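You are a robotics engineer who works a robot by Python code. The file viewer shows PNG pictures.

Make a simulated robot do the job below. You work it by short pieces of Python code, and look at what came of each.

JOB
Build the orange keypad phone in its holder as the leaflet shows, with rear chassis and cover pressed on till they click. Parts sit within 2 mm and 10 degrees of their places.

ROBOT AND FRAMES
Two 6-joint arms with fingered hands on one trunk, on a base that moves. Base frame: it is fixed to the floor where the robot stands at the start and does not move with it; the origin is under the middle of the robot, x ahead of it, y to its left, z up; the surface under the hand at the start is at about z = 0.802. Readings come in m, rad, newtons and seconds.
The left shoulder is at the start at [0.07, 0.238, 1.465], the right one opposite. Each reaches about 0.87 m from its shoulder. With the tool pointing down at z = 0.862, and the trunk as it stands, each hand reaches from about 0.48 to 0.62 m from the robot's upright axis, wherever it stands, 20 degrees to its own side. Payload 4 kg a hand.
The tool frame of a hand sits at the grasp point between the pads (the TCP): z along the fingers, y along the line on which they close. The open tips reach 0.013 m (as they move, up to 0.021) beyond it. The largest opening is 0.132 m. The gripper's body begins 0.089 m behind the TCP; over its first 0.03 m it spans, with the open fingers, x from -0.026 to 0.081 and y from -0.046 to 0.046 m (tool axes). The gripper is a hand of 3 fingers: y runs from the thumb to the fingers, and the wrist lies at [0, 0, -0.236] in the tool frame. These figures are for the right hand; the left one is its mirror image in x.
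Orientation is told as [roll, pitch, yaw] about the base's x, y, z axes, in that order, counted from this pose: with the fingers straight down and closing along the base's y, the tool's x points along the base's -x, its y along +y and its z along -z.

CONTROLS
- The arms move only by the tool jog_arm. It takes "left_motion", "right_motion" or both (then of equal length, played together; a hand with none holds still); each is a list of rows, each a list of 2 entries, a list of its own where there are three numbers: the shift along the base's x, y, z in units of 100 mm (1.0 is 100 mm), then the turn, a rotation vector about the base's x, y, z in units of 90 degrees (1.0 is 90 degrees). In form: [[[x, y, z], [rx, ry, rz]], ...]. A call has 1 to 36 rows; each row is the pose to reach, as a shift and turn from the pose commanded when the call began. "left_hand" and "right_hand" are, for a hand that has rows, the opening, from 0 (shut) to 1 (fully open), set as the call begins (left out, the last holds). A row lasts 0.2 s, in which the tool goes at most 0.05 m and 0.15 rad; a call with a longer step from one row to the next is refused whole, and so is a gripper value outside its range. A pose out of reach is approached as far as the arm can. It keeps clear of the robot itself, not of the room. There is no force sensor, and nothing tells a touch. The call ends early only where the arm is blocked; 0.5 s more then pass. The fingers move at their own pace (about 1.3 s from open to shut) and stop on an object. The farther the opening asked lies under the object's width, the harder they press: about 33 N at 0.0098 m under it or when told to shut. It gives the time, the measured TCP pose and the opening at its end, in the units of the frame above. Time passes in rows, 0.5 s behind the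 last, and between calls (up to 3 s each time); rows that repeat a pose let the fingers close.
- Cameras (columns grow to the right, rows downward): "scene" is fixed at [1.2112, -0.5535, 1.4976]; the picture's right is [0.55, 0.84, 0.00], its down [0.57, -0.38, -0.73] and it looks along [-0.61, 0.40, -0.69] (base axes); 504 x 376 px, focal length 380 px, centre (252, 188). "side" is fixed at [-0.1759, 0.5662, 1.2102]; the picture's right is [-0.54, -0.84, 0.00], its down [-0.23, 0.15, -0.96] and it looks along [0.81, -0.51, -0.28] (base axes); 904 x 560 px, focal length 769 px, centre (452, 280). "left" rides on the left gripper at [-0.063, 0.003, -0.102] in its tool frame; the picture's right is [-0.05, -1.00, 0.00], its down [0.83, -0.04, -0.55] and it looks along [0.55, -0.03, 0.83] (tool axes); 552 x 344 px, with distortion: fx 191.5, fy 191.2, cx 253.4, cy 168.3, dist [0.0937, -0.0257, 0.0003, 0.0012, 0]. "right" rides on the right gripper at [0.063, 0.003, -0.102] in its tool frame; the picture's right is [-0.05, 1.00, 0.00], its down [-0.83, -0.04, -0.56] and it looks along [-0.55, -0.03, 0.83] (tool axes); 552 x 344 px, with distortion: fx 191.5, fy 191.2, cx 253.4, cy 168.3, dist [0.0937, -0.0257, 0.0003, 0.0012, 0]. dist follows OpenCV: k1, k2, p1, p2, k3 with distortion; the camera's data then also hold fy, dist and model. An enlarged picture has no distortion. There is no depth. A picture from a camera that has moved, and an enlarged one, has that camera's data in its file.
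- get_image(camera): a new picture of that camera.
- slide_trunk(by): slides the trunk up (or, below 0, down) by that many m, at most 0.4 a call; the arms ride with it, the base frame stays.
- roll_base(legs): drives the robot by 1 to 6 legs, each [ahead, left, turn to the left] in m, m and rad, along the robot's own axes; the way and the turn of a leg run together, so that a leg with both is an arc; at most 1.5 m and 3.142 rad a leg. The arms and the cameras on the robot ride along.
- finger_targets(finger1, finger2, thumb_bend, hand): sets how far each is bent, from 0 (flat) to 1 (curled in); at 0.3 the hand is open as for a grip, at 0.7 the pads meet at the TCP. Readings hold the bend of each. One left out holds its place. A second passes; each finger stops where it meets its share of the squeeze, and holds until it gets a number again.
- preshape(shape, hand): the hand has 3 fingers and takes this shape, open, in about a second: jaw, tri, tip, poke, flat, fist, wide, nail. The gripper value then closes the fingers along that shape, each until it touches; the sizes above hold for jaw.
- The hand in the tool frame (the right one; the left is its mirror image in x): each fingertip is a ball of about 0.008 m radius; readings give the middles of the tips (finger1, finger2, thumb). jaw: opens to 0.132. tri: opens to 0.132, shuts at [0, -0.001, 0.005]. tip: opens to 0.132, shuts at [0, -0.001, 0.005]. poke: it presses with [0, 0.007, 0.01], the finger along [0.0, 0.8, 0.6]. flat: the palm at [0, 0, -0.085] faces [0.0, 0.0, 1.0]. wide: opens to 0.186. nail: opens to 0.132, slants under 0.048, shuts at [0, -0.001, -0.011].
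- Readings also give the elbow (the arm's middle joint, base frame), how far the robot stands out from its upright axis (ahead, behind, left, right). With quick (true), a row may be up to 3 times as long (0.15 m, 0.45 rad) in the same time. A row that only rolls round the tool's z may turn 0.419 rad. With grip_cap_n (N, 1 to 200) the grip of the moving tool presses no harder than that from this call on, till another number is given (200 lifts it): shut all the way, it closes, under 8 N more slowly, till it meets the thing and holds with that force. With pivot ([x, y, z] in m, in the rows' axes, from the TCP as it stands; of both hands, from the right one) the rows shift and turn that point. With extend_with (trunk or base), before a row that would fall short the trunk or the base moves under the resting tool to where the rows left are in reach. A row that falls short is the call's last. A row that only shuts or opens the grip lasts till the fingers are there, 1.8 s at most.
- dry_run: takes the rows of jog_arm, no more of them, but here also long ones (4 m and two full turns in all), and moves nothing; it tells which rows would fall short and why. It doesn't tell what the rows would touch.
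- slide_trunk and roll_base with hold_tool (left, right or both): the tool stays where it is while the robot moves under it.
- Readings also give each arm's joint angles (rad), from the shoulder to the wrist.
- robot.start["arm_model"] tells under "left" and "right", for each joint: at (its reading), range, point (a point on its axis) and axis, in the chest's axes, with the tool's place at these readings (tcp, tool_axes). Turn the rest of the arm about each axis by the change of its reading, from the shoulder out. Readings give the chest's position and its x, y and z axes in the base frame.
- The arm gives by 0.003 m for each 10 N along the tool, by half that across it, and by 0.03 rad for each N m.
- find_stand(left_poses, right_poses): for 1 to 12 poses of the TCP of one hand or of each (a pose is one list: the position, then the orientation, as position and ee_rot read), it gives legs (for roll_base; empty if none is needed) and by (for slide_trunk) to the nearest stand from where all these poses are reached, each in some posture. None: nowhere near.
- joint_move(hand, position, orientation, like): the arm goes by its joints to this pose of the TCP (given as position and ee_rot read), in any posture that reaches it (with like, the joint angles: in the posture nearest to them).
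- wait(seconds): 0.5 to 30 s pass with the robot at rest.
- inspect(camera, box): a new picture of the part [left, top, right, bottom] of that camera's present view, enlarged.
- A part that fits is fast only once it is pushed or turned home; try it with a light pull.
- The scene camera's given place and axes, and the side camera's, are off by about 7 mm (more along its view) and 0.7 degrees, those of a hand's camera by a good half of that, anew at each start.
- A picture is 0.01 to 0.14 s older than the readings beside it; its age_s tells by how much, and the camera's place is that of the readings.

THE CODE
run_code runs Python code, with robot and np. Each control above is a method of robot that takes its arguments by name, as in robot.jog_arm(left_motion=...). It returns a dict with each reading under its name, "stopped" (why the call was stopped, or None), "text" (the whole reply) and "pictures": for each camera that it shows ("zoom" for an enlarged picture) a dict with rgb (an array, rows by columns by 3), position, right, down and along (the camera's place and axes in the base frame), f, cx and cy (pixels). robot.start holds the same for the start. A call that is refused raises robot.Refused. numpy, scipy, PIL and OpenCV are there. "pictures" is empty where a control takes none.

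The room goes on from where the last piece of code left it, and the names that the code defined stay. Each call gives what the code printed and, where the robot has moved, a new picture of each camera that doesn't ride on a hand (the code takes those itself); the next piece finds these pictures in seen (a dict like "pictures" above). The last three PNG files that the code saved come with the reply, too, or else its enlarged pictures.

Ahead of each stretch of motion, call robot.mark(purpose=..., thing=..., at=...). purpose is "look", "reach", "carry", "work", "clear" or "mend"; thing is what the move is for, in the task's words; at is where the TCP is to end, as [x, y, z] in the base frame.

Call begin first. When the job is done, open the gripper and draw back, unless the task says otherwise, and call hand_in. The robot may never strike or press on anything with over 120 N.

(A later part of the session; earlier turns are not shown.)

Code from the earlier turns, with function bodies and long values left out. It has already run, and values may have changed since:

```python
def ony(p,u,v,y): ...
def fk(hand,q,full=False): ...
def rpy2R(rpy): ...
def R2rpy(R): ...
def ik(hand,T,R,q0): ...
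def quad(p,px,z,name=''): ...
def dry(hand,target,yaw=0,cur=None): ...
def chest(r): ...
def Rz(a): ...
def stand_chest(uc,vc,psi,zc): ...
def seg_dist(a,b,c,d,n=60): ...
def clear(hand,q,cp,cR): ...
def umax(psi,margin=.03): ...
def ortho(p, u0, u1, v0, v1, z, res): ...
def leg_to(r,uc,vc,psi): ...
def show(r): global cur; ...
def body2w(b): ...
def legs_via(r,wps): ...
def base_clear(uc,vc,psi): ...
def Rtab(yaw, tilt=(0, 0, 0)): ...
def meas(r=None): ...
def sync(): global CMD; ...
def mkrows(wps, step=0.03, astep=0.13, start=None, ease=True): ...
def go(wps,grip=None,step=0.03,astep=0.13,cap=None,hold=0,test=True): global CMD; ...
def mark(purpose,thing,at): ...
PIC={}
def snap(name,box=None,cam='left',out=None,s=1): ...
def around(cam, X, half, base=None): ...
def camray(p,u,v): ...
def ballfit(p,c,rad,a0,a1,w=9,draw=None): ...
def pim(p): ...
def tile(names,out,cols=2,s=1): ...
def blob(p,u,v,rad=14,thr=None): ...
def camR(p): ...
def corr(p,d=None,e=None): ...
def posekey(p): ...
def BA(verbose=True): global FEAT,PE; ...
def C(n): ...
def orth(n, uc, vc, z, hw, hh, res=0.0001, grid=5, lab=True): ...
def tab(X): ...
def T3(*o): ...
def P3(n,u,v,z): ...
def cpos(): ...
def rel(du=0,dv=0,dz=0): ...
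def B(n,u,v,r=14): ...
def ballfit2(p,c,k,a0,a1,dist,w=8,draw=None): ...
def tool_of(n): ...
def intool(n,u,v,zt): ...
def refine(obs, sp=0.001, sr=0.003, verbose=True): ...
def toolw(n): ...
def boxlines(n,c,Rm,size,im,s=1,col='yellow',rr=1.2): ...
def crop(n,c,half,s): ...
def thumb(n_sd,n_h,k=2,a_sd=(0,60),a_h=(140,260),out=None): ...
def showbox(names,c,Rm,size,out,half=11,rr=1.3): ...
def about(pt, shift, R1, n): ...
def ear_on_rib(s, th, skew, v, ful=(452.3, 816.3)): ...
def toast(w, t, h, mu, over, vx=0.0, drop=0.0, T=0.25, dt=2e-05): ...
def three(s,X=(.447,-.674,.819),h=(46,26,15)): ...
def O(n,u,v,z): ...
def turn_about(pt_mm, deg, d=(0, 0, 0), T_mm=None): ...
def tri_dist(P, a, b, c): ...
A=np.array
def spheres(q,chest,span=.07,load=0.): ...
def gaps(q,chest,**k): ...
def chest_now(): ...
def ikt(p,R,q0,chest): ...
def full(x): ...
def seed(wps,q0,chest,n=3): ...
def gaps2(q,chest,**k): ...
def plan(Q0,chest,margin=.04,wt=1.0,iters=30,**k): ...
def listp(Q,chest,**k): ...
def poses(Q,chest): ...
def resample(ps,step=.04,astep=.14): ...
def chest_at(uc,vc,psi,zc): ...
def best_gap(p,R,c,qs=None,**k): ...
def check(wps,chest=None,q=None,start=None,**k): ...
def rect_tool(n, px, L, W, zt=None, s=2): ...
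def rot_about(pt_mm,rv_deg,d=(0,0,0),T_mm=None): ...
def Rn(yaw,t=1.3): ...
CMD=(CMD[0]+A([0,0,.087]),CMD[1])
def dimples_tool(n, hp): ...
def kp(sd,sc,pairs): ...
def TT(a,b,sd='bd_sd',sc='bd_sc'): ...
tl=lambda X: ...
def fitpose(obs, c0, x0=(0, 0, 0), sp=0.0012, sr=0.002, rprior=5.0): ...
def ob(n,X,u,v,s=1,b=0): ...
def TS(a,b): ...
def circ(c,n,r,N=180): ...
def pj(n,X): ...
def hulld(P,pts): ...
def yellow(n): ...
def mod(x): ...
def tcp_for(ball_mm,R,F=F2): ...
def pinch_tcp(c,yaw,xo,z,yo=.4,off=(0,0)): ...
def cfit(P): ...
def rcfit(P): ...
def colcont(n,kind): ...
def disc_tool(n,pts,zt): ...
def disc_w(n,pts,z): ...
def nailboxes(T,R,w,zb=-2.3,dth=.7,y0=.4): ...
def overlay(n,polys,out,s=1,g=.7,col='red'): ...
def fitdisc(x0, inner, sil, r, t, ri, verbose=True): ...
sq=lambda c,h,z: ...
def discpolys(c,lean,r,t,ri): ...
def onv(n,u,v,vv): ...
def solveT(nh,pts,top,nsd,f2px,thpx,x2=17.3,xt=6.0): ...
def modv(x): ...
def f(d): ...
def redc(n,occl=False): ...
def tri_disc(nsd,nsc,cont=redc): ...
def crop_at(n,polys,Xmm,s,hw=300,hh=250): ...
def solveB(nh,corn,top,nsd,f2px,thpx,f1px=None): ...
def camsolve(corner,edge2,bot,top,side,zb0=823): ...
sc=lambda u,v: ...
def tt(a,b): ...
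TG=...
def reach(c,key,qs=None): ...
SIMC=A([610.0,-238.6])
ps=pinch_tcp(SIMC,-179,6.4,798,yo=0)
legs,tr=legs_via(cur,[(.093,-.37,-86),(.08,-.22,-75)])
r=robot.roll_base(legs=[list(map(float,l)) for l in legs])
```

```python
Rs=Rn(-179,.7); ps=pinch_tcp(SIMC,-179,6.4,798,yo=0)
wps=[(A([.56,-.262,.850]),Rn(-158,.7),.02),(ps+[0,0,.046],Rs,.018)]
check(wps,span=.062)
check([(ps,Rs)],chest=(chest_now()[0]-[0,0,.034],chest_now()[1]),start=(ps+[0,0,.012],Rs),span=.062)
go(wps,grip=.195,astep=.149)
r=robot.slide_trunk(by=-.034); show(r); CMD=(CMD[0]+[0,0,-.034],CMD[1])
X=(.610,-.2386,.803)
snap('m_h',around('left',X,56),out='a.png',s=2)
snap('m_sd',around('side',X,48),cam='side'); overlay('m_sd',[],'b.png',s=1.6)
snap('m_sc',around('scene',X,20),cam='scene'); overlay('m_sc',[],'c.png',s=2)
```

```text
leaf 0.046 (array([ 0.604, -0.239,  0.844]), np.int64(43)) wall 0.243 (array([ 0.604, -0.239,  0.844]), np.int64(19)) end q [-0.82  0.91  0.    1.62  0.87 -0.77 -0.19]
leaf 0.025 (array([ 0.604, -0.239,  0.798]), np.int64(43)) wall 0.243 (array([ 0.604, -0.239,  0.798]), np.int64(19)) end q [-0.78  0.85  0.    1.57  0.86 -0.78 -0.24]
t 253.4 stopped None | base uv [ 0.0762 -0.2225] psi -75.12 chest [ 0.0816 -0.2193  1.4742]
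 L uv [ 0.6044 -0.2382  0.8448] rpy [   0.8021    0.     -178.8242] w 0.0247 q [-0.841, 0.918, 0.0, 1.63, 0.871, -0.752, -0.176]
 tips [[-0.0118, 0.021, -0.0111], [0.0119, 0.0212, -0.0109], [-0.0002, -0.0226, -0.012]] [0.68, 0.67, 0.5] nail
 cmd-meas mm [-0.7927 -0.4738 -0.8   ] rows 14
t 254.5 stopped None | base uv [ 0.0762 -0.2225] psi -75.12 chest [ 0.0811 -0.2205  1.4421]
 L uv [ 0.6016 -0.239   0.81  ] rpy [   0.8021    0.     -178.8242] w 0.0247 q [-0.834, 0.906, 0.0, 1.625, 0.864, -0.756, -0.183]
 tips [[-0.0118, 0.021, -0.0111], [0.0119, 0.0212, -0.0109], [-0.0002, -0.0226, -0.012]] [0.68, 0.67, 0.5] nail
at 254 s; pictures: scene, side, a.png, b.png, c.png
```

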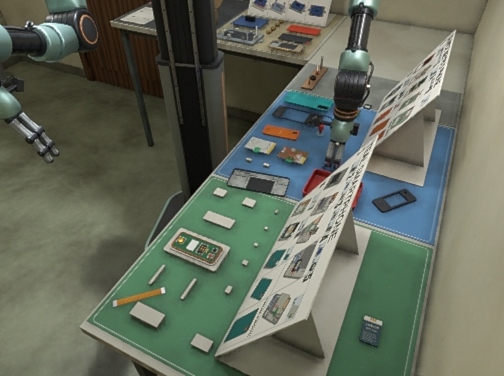

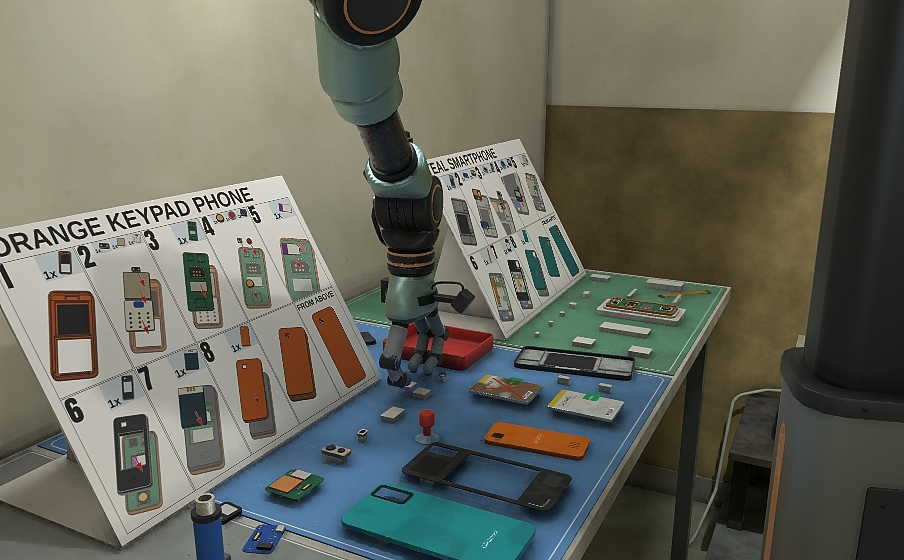

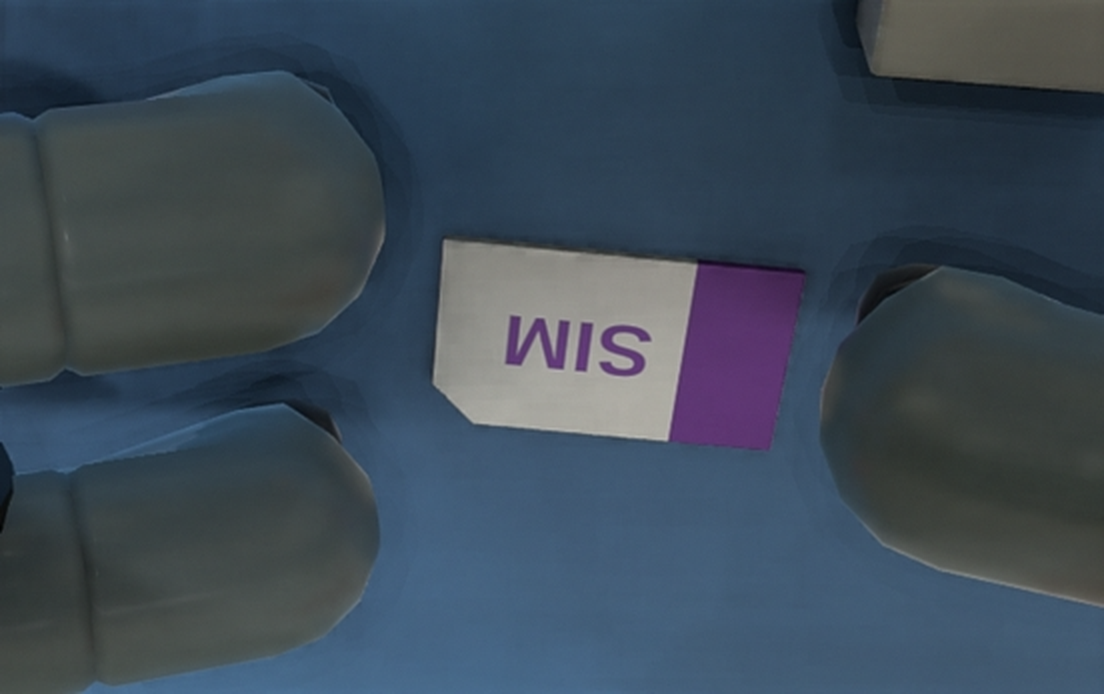

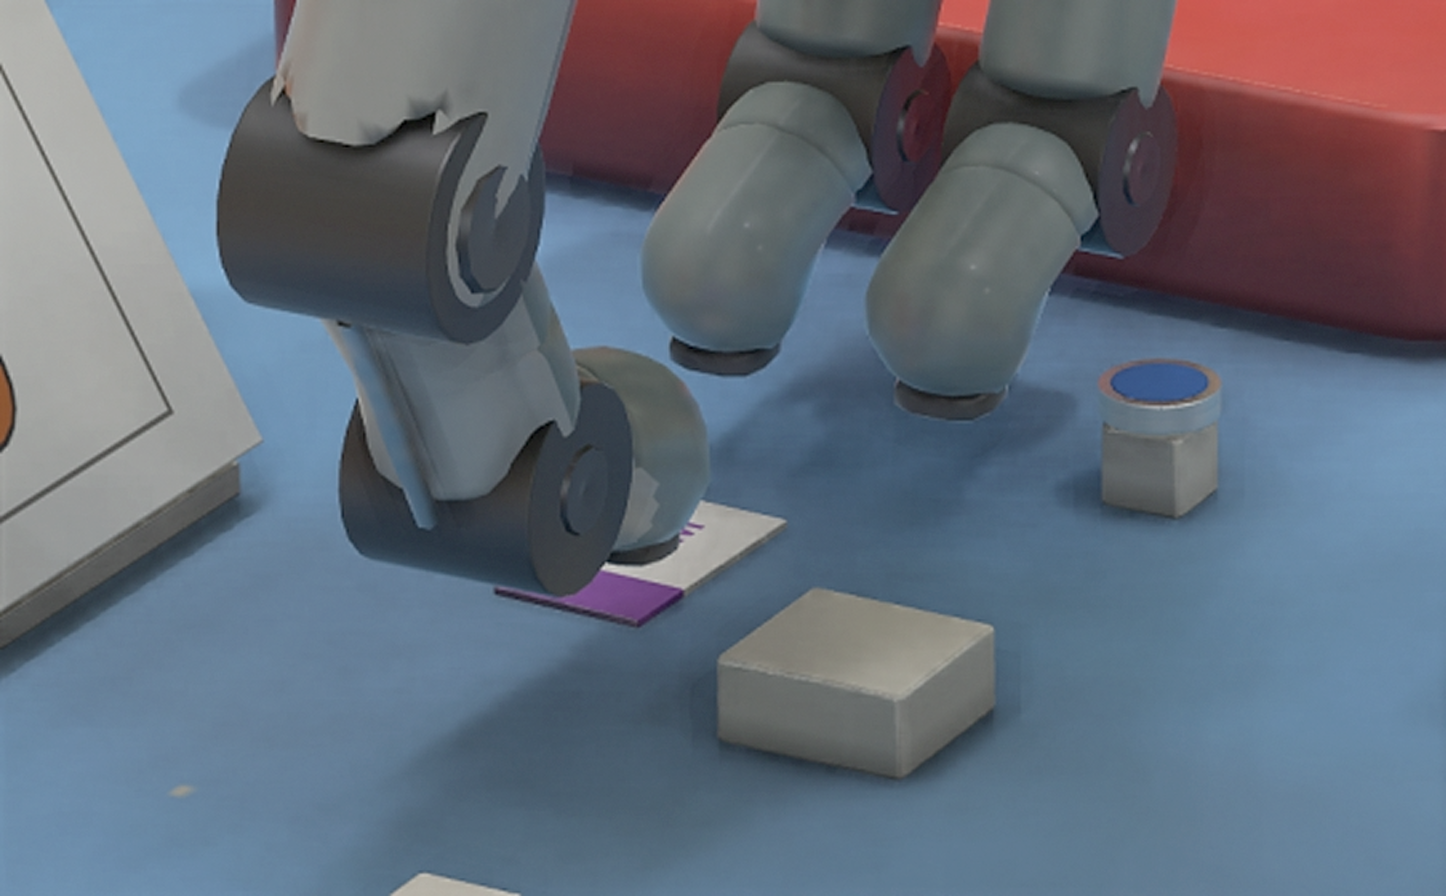

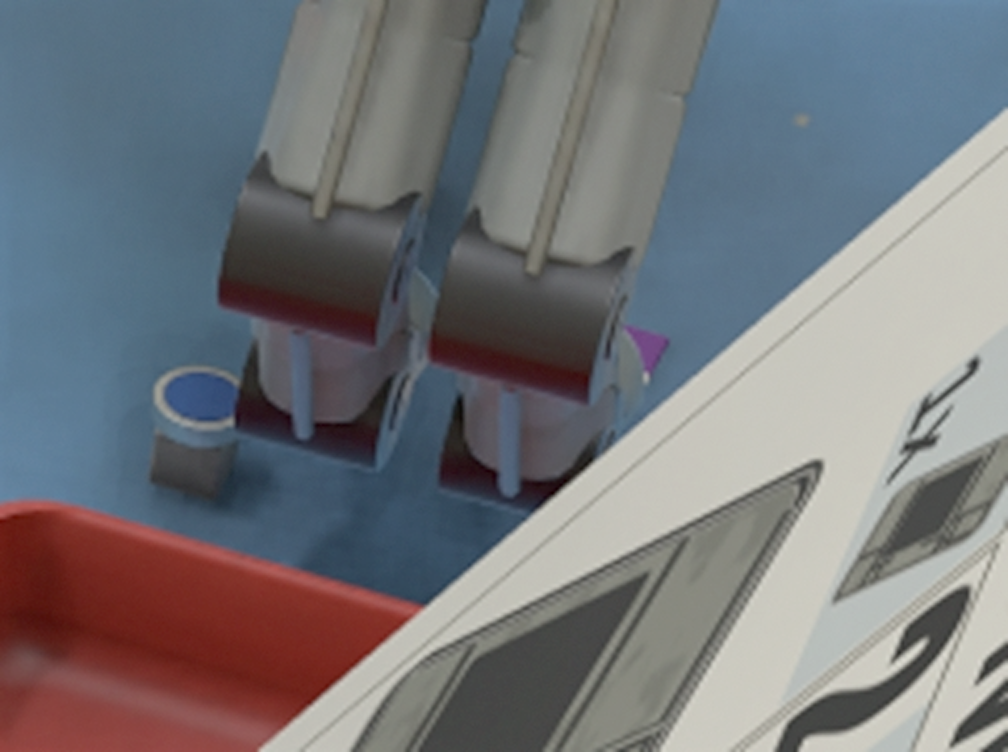

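```python
corn=[(443,239),(805,271),(770,449),(431,421)]
P=rect_tool('m_h',corn,25,15); print(P[0,2])
for zt in (8,9,10): rect_tool('m_h',corn,25,15,zt)
Tv=-238.7
print(onv('m_sd',725/1.6,375/1.6,Tv-15.8),onv('m_sd',950/1.6,419/1.6,Tv-16.2),onv('m_sd',635/1.6,563/1.6,Tv+24))
```

```text
centre [ 7.95 -1.98  8.46] size 24.84 15.08 len axis -177.11 wid axis -87.47
8.456173800745953
centre [ 7.66 -1.95  8.  ] size 24.74 15.02 len axis -177.11 wid axis -87.47
centre [ 8.3  -2.01  9.  ] size 24.96 15.15 len axis -177.11 wid axis -87.47
centre [ 8.93 -2.08 10.  ] size 25.18 15.29 len axis -177.11 wid axis -87.47
[ 610.49 -254.5   812.9 ] [ 587.91 -254.9   812.86] [ 596.58 -214.7   812.95]
at 254 s; pictures: none, as the robot has not moved
```

```python
import inspect as _ins
print(CMD)
print(cpos())
```

```text
(array([0.6411, 0.1018, 0.81  ]), array([[ 0.8517,  0.5239,  0.0064],
       [ 0.524 , -0.8517, -0.0104],
       [ 0.    ,  0.0122, -0.9999]]))
[ 0.6036 -0.2387  0.81  ]
at 254 s; pictures: none, as the robot has not moved
```

```python
print(list(PIC.keys())[-12:])
snap('s0',None,'left','s0.png',2)
print({k:(np.round(v,4) if not isinstance(v,(str,dict,type(None))) else v) for k,v in cur.items() if k not in ('pictures','text')})
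```

```text
['k_sd', 'k_sc', 'c_h2', 'lf6', 'lf8', 'all_sd', 'all_sc', 'tr_sd', 'tr_sc', 'm_h', 'm_sd', 'm_sc']
{'stopped': None, 'time': np.float64(254.5), 'left_position': array([0.6395, 0.1005, 0.81  ]), 'left_ee_rot': array([ 0.014,  0.   , -2.587]), 'left_width': np.float64(0.0247), 'left_shape': 'nail', 'left_bend': array([0.68, 0.67, 0.5 ]), 'left_fingertips': array([[-0.0118,  0.021 , -0.0111],
       [ 0.0119,  0.0212, -0.0109],
       [-0.0002, -0.0226, -0.012 ]]), 'left_joint angles': array([-0.834,  0.906,  0.   ,  1.625,  0.864, -0.756, -0.183]), 'left_elbow': array([0.4813, 0.2397, 1.2871]), 'right_position': array([ 0.3939, -0.6181,  1.0046]), 'right_ee_rot': array([ 0.   ,  0.002, -0.777]), 'right_width': np.float64(0.1321), 'right_shape': 'jaw', 'right_bend': array([0.3, 0.3, 0.3]), 'right_fingertips': array([[ 0.0115,  0.0735,  0.0044],
       [-0.012 ,  0.0743,  0.0057],
       [-0.0001, -0.0756,  0.0037]]), 'right_joint angles': array([ 0.258, -0.168,  0.   ,  1.719, -0.175, -1.976, -1.597]), 'right_elbow': array([ 0.1787, -0.4051,  1.1447]), 'trunk travel left (down, up)': array([-0.886,  0.054]), 'robot x, y, heading': array([ 0.1788, -0.1527, -0.777 ]), 'stands out': array([0.522, 0.267, 0.573, 0.299]), 'chest position': array([ 0.1821, -0.1485,  1.4421]), 'chest axes': array([[ 0.7138, -0.7003, -0.0009],
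       [ 0.7003,  0.7138, -0.001 ],
       [ 0.0014,  0.0001,  1.    ]])}
at 254 s; pictures: s0.png
```

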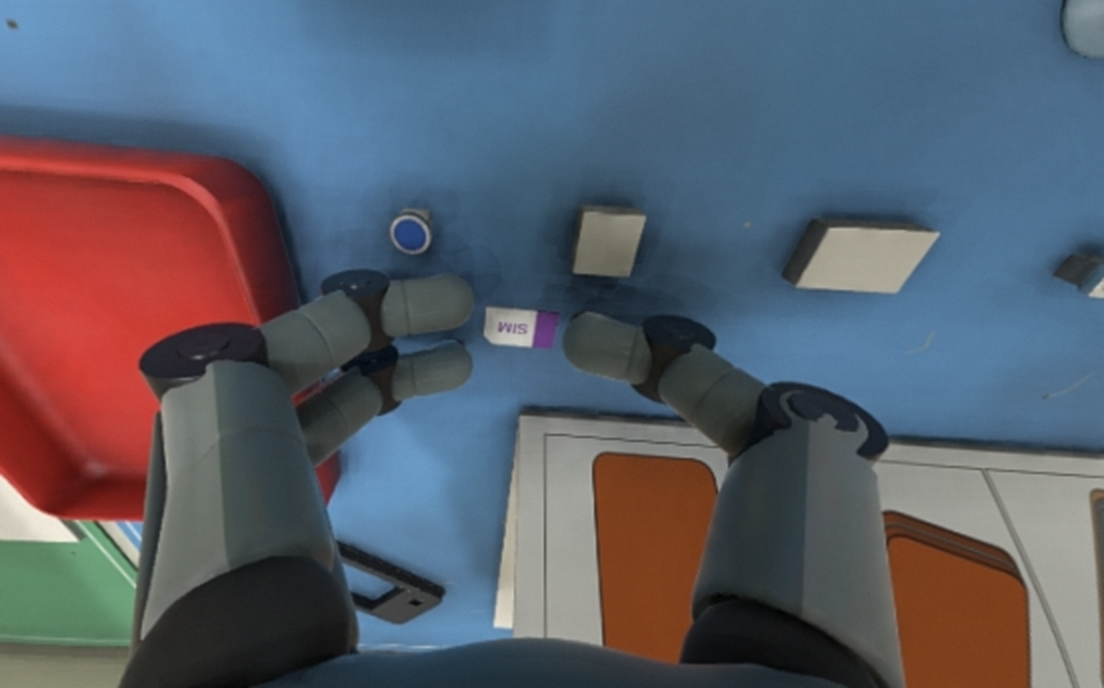

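```python
mark('reach','SIM card',rel(1.8,1.8,-12.6))
go([(rel(1.8,1.8,-5),None),(rel(1.8,1.8,-11.6),None)],step=.007,hold=1)
snap('s1',[205,120,315,189],'left','s1.png',2)
snap('s1sc',around('scene',[.61,-.2386,.805],36),'scene','s1sc.png',2)
snap('s1sd',around('side',[.61,-.2386,.805],75),'side','s1sd.png',1)
```

```text
t 255.3 stopped None | base uv [ 0.0762 -0.2225] psi -75.12 chest [ 0.081  -0.2207  1.4421]
 L uv [ 0.6031 -0.2365  0.8004] rpy [   0.8021    0.     -178.8242] w 0.0244 q [-0.796, 0.859, 0.0, 1.576, 0.859, -0.766, -0.237]
 tips [[-0.0118, 0.021, -0.0111], [0.0119, 0.0212, -0.0109], [-0.0002, -0.0226, -0.012]] [0.68, 0.67, 0.5] nail
 cmd-meas mm [ 2.3216 -0.3804 -2.    ] rows 3
at 255 s; pictures: scene, side, s1.png, s1sc.png, s1sd.png
```

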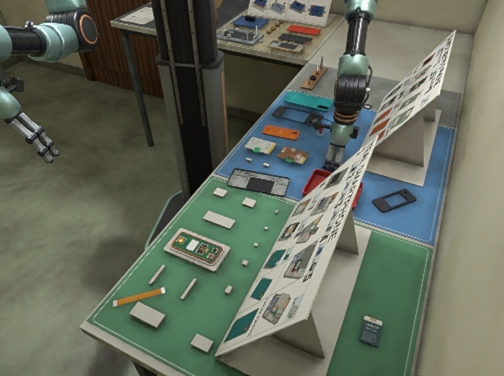

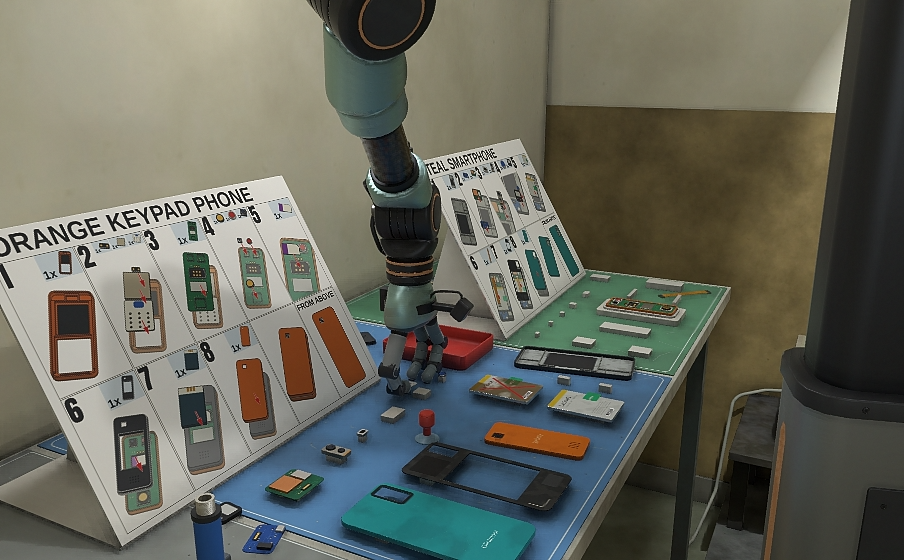

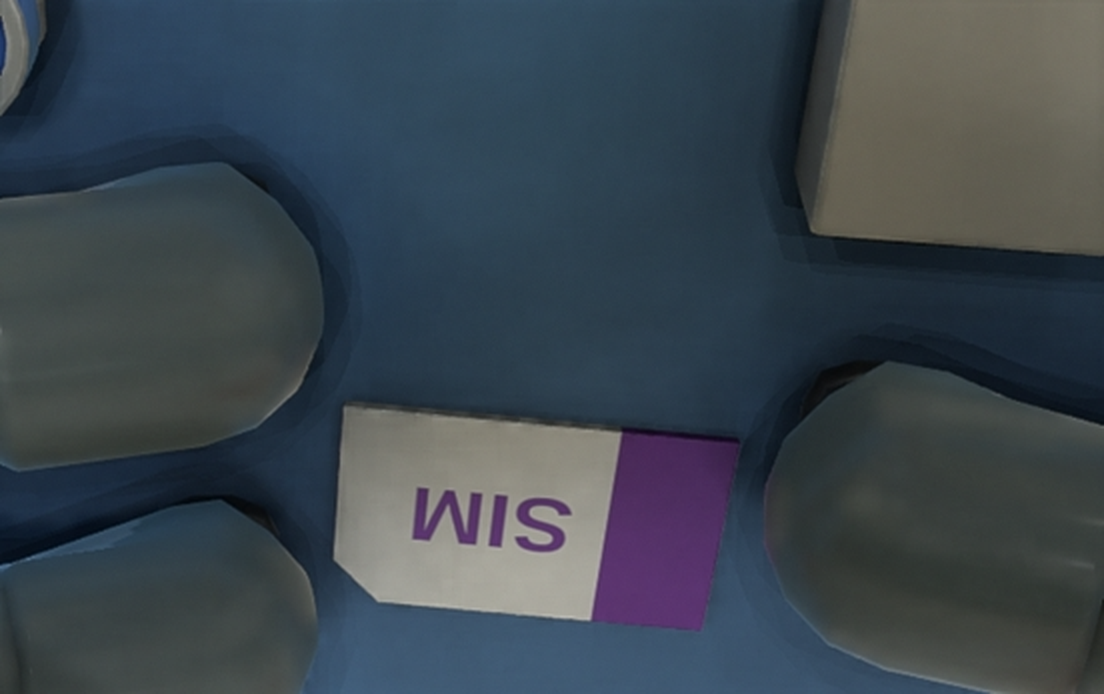

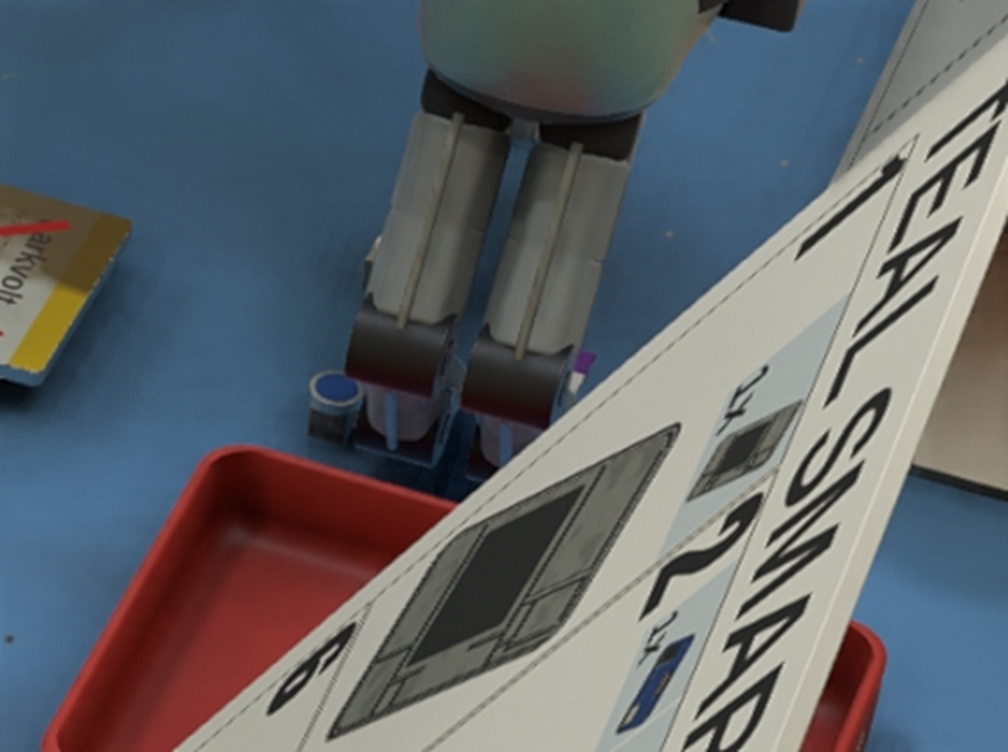

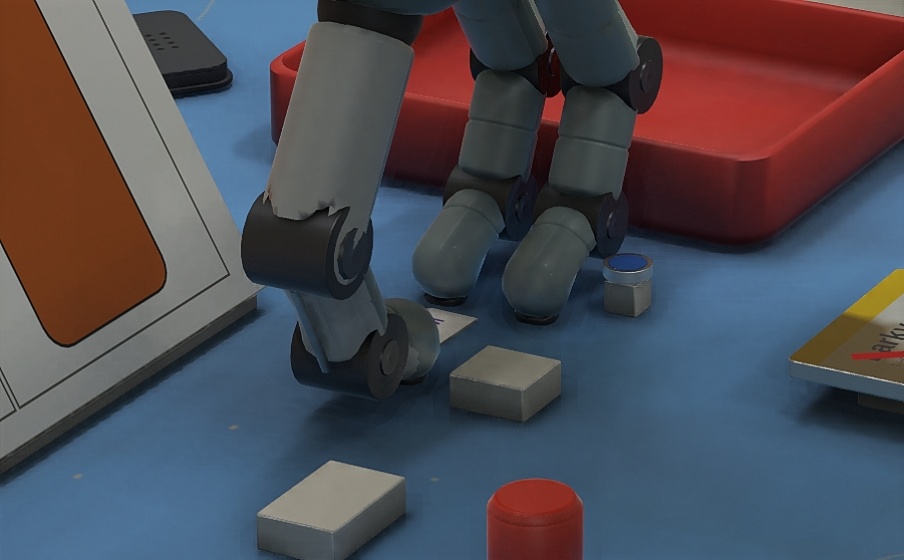

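```python
P=rect_tool('s1',[(330.5,597.8),(703,631),(741,441),(343,406)],25,15)
print(P.round(2))
P=rect_tool('s1',[(330.5,597.8),(703,631),(741,441),(343,406)],25,15,zt=-1.5)
snap('s1sd2',around('side',[.603,-.245,.803],38),'side','s1sd2.png',1)
```

```text
centre [ 7.13 -0.08 -2.55] size 24.98 15.05 len axis -176.74 wid axis 92.82
[[ 13.88  12.76  -2.55]
 [ 15.4  -12.18  -2.55]
 [  0.27 -12.92  -2.55]
 [ -1.05  12.02  -2.55]]
centre [ 7.86 -0.14 -1.5 ] size 25.24 15.20 len axis -176.74 wid axis 92.82
at 255 s; pictures: s1sd2.png
```

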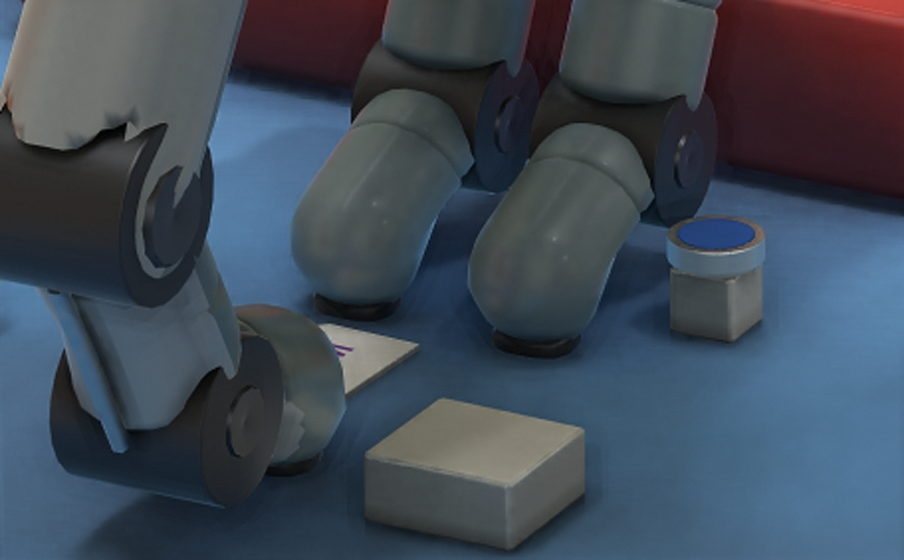

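```python
go([(rel(.6,0,-1.3),None)],hold=1)
snap('s2',[205,120,315,189],'left','s2.png',2)
snap('s2sd',around('side',[.603,-.245,.803],38),'side','s2sd.png',1)
```

```text
t 256.1 stopped None | base uv [ 0.0762 -0.2225] psi -75.12 chest [ 0.0807 -0.2206  1.4421]
 L uv [ 0.6034 -0.2364  0.8001] rpy [   0.8021    0.     -178.8242] w 0.0258 q [-0.794, 0.859, 0.0, 1.574, 0.862, -0.764, -0.241]
 tips [[-0.0118, 0.021, -0.0111], [0.0119, 0.0212, -0.0109], [-0.0002, -0.0226, -0.012]] [0.68, 0.67, 0.51] nail
 cmd-meas mm [ 2.5967 -0.5368 -3.    ] rows 2
at 256 s; pictures: scene, side, s2.png, s2sd.png
```

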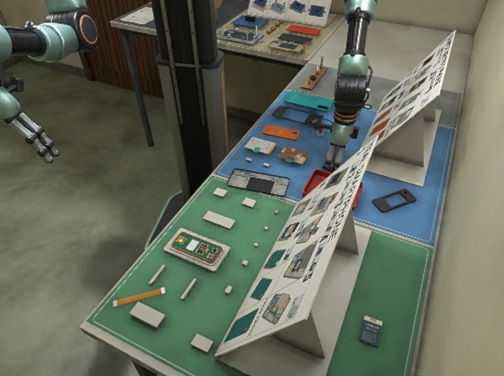

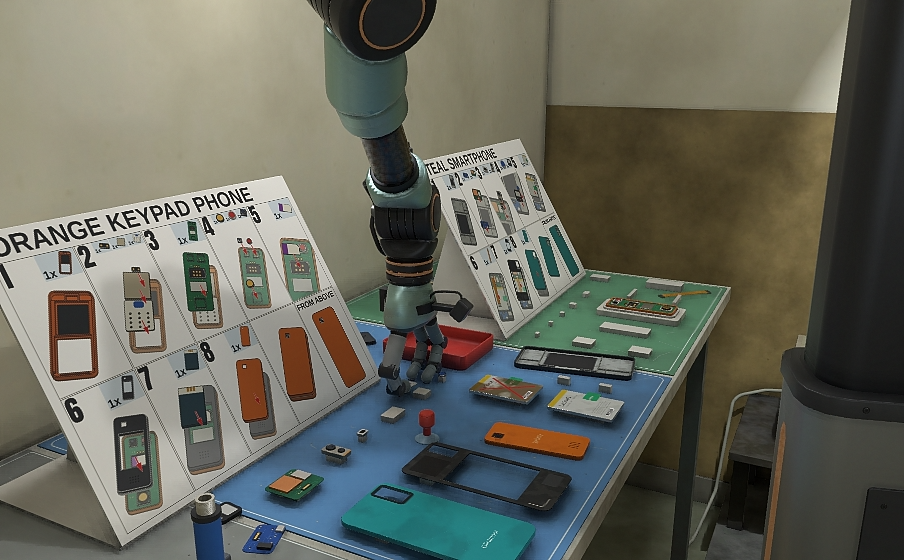

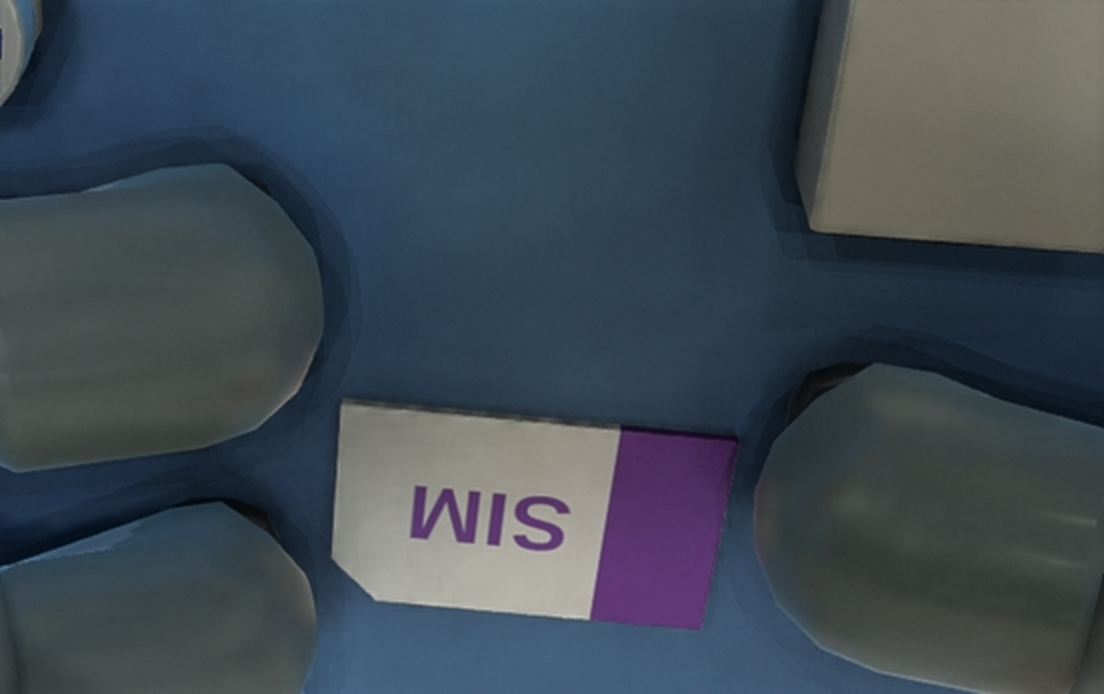

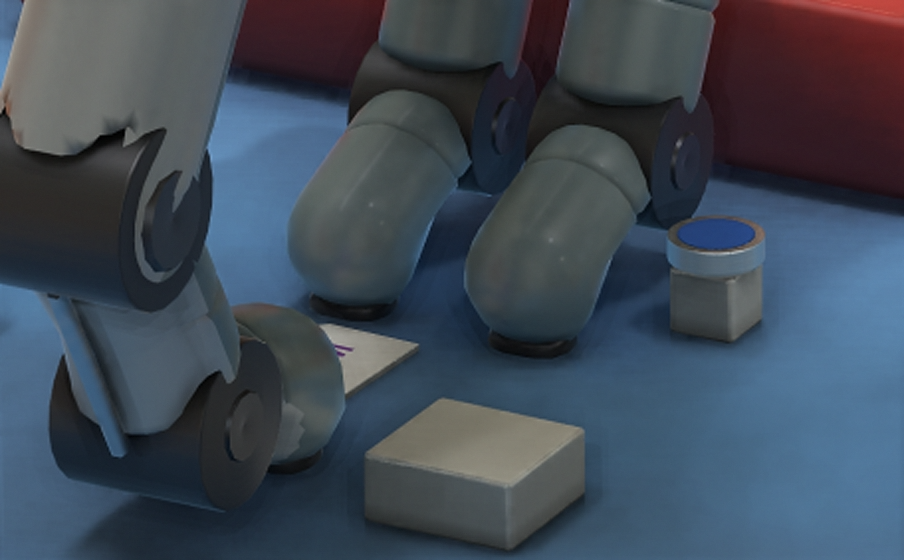

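```python
go([(rel(0,0,.3),None)],grip=.135,cap=4,hold=3)
snap('s3',[205,120,315,189],'left','s3.png',2)
snap('s3sd',around('side',[.603,-.245,.803],38),'side','s3sd.png',1)
```

```text
t 257.4 stopped None | base uv [ 0.0762 -0.2225] psi -75.12 chest [ 0.0812 -0.2206  1.4421]
 L uv [ 0.6042 -0.237   0.7986] rpy [   0.8021    0.     -178.8242] w 0.0209 q [-0.791, 0.857, 0.0, 1.569, 0.862, -0.766, -0.246]
 tips [[-0.0107, 0.017, -0.0126], [0.0118, 0.018, -0.012], [-0.0003, -0.0186, -0.0133]] [0.71, 0.7, 0.53] nail
 cmd-meas mm [ 1.7869  0.0583 -1.2   ] rows 4
at 257 s; pictures: scene, side, s3.png, s3sd.png
```

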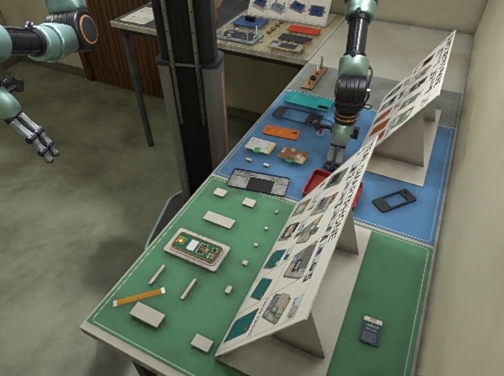

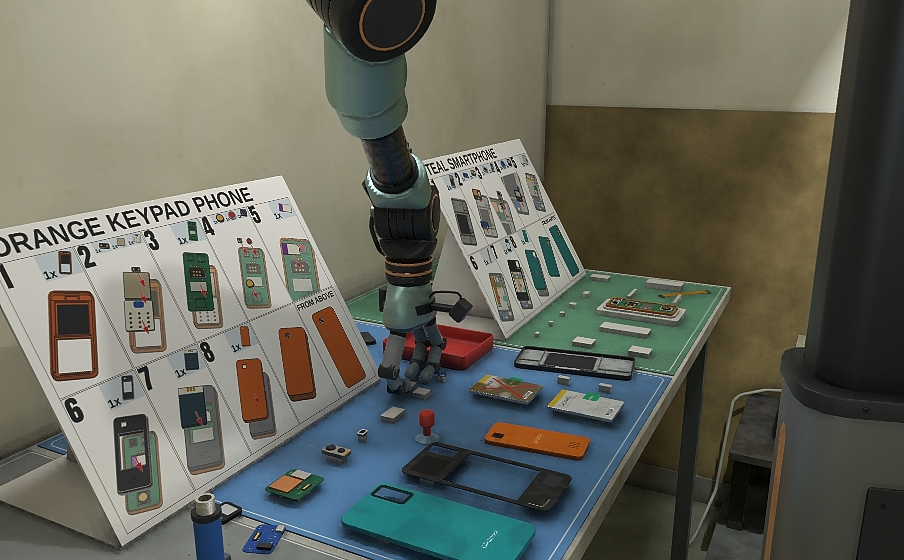

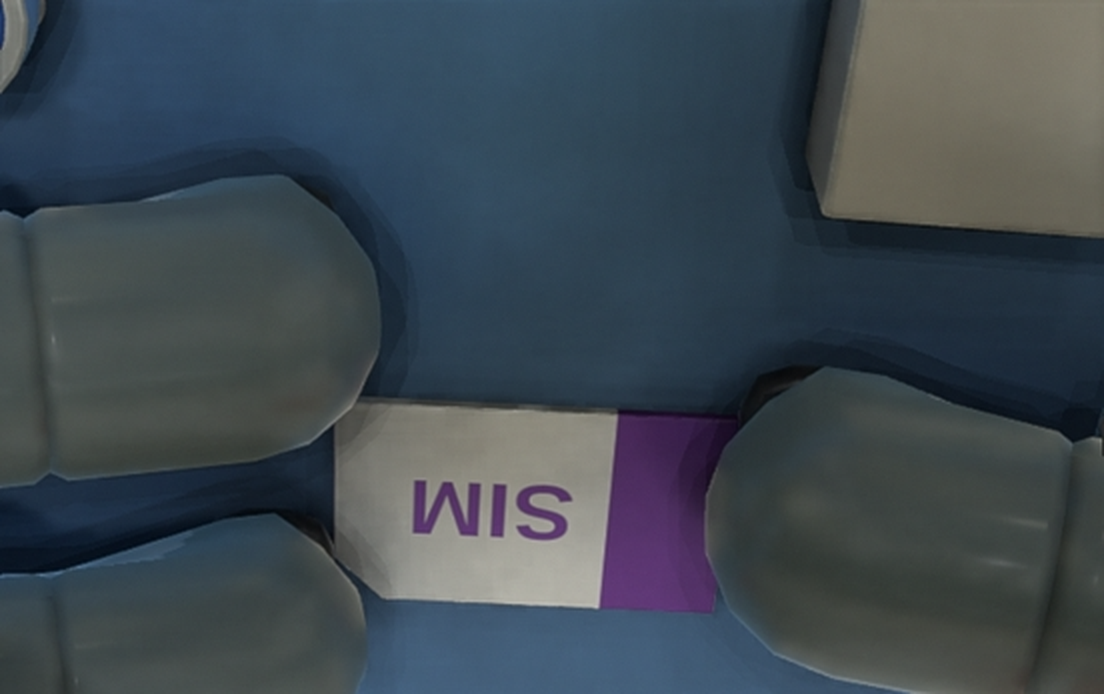

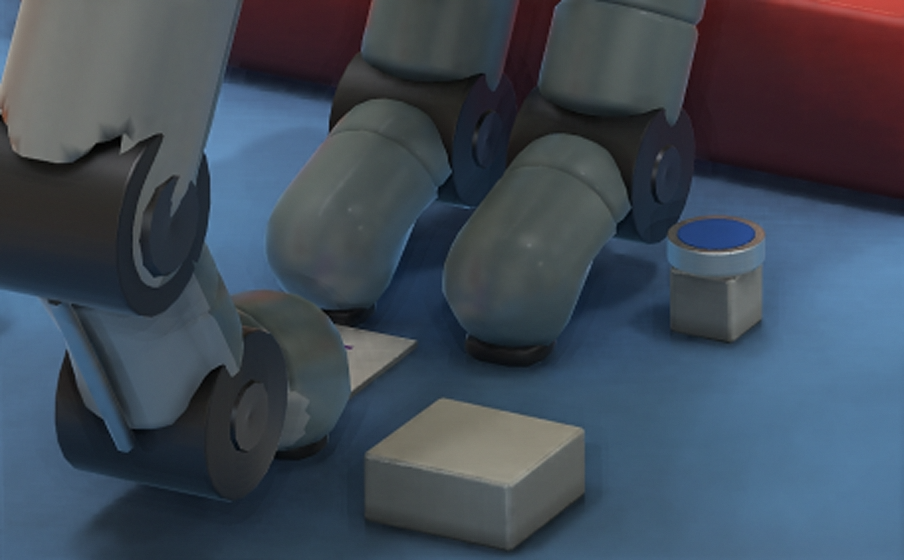

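```python
mark('carry','SIM card',[.418,-.674,.83])
go([(rel(0,0,4),None),(rel(0,0,14),None)],step=.005,hold=1)
snap('s4',[205,120,315,189],'left','s4.png',2)
snap('s4sd',around('side',[.603,-.245,.813],38),'side','s4sd.png',1)
```

```text
t 258.5 stopped None | base uv [ 0.0762 -0.2225] psi -75.12 chest [ 0.0814 -0.2208  1.442 ]
 L uv [ 0.6045 -0.2373  0.8108] rpy [   0.8021    0.0573 -178.8242] w 0.019 q [-0.841, 0.918, 0.0, 1.625, 0.876, -0.747, -0.182]
 tips [[-0.0124, 0.0151, -0.012], [0.0123, 0.0187, -0.0108], [0.0001, -0.0184, -0.0117]] [0.71, 0.7, 0.54] nail
 cmd-meas mm [1.5444 0.434  0.6   ] rows 4
at 258 s; pictures: scene, side, s4.png, s4sd.png
```

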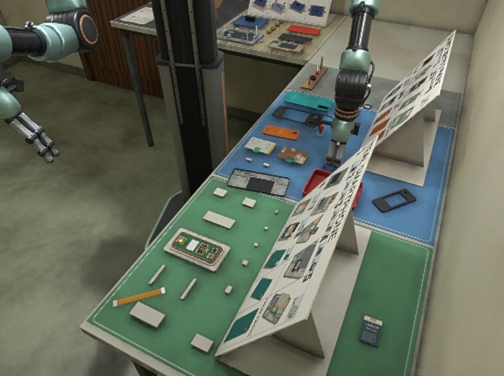

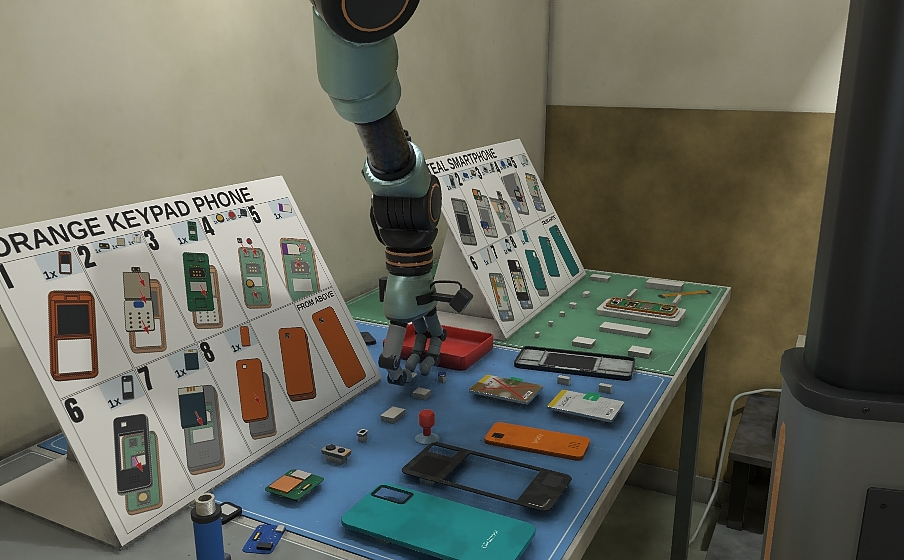

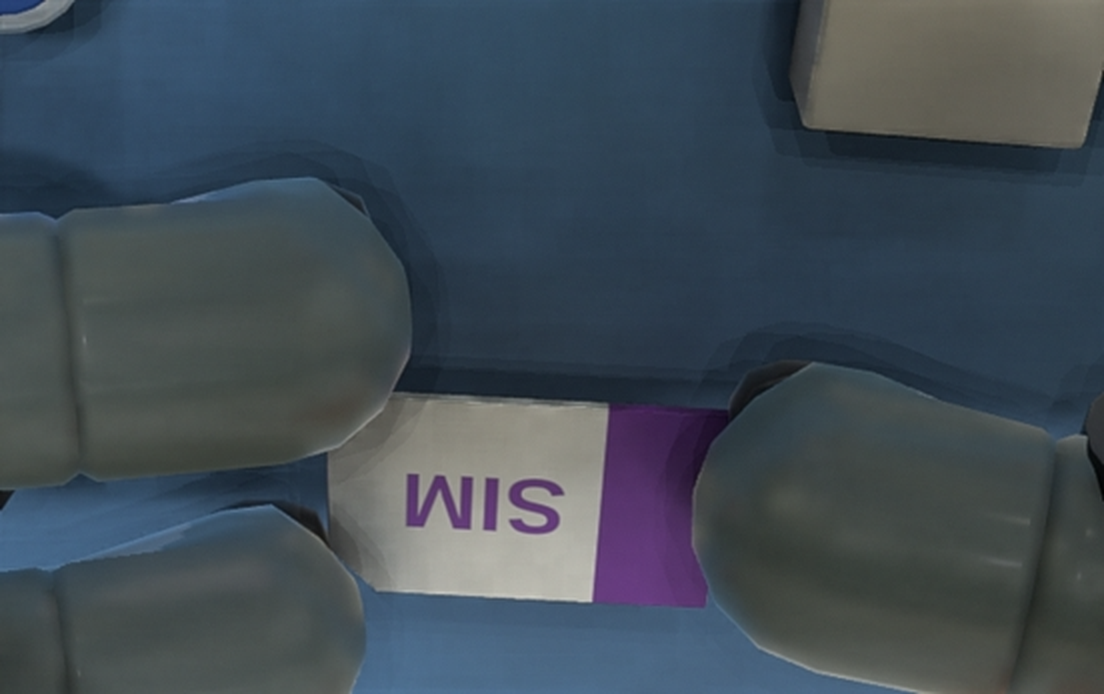

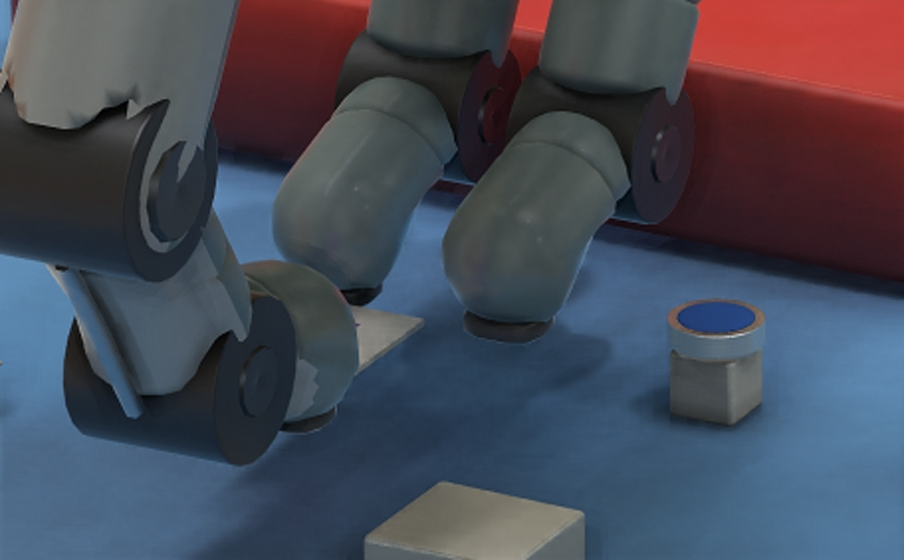

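```python
P=rect_tool('s4',[(327,589.5),(706,607),(730,410),(330,391)],25,15)
print(P.round(2))
Rp=Rn(-180,.7)
tgt=pinch_tcp((424.2,-674.1),-180,6.2,832,yo=0.2)
print(tgt)
wps=[(rel(-5,0,35),None),(A([.50,-.36,.875]),None),(A([.43,-.58,.865]),Rp),(A([tgt[0],tgt[1],.845]),Rp),(tgt,Rp)]
check(wps,span=.06)
```

```text
centre [ 5.19  0.46 -3.21] size 24.81 15.22 len axis -179.65 wid axis 89.95
[[ 12.72  12.95  -3.21]
 [ 12.89 -12.05  -3.21]
 [ -2.35 -11.85  -3.21]
 [ -2.48  12.78  -3.21]]
[ 0.418  -0.6739  0.832 ]
leaf 0.037 (array([ 0.604, -0.237,  0.826]), np.int64(43)) wall 0.243 (array([ 0.604, -0.237,  0.826]), np.int64(19)) end q [ 0.4  -0.05  0.    0.97 -0.05 -1.36 -0.23]
at 258 s; pictures: none, as the robot has not moved
```

```python
tgt=pinch_tcp((424.2,-674.1),-180,5.4,829,yo=0.4)
mark('carry','SIM card',[tgt[0],tgt[1],.817])
wps=[(rel(-5,0,35),None),(A([.50,-.36,.875]),None),(A([.43,-.58,.865]),Rp),(A([tgt[0],tgt[1],.845]),Rp),(tgt,Rp)]
go(wps,step=.028,hold=1)
snap('s5',[195,100,335,187],'left','s5.png',2)
snap('s5sd',around('side',[.424,-.674,.826],50),'side','s5sd.png',1)
snap('s5sc',around('scene',[.424,-.674,.826],36),'scene','s5sc.png',2)
```

```text
t 264.2 stopped None | base uv [ 0.0762 -0.2225] psi -75.12 chest [ 0.0794 -0.2218  1.4432]
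 L uv [ 0.4172 -0.6746  0.8307] rpy [   0.6303   -0.1146 -179.9128] w 0.017 q [0.389, -0.051, 0.0, 0.99, -0.042, -1.367, -0.23]
 tips [[-0.0118, 0.016, -0.0116], [0.0118, 0.017, -0.0109], [0.0004, -0.0163, -0.0121]] [0.71, 0.71, 0.54] nail
 cmd-meas mm [ 1.6087  0.9129 -1.7   ] rows 23
at 264 s; pictures: scene, side, s5.png, s5sd.png, s5sc.png
```

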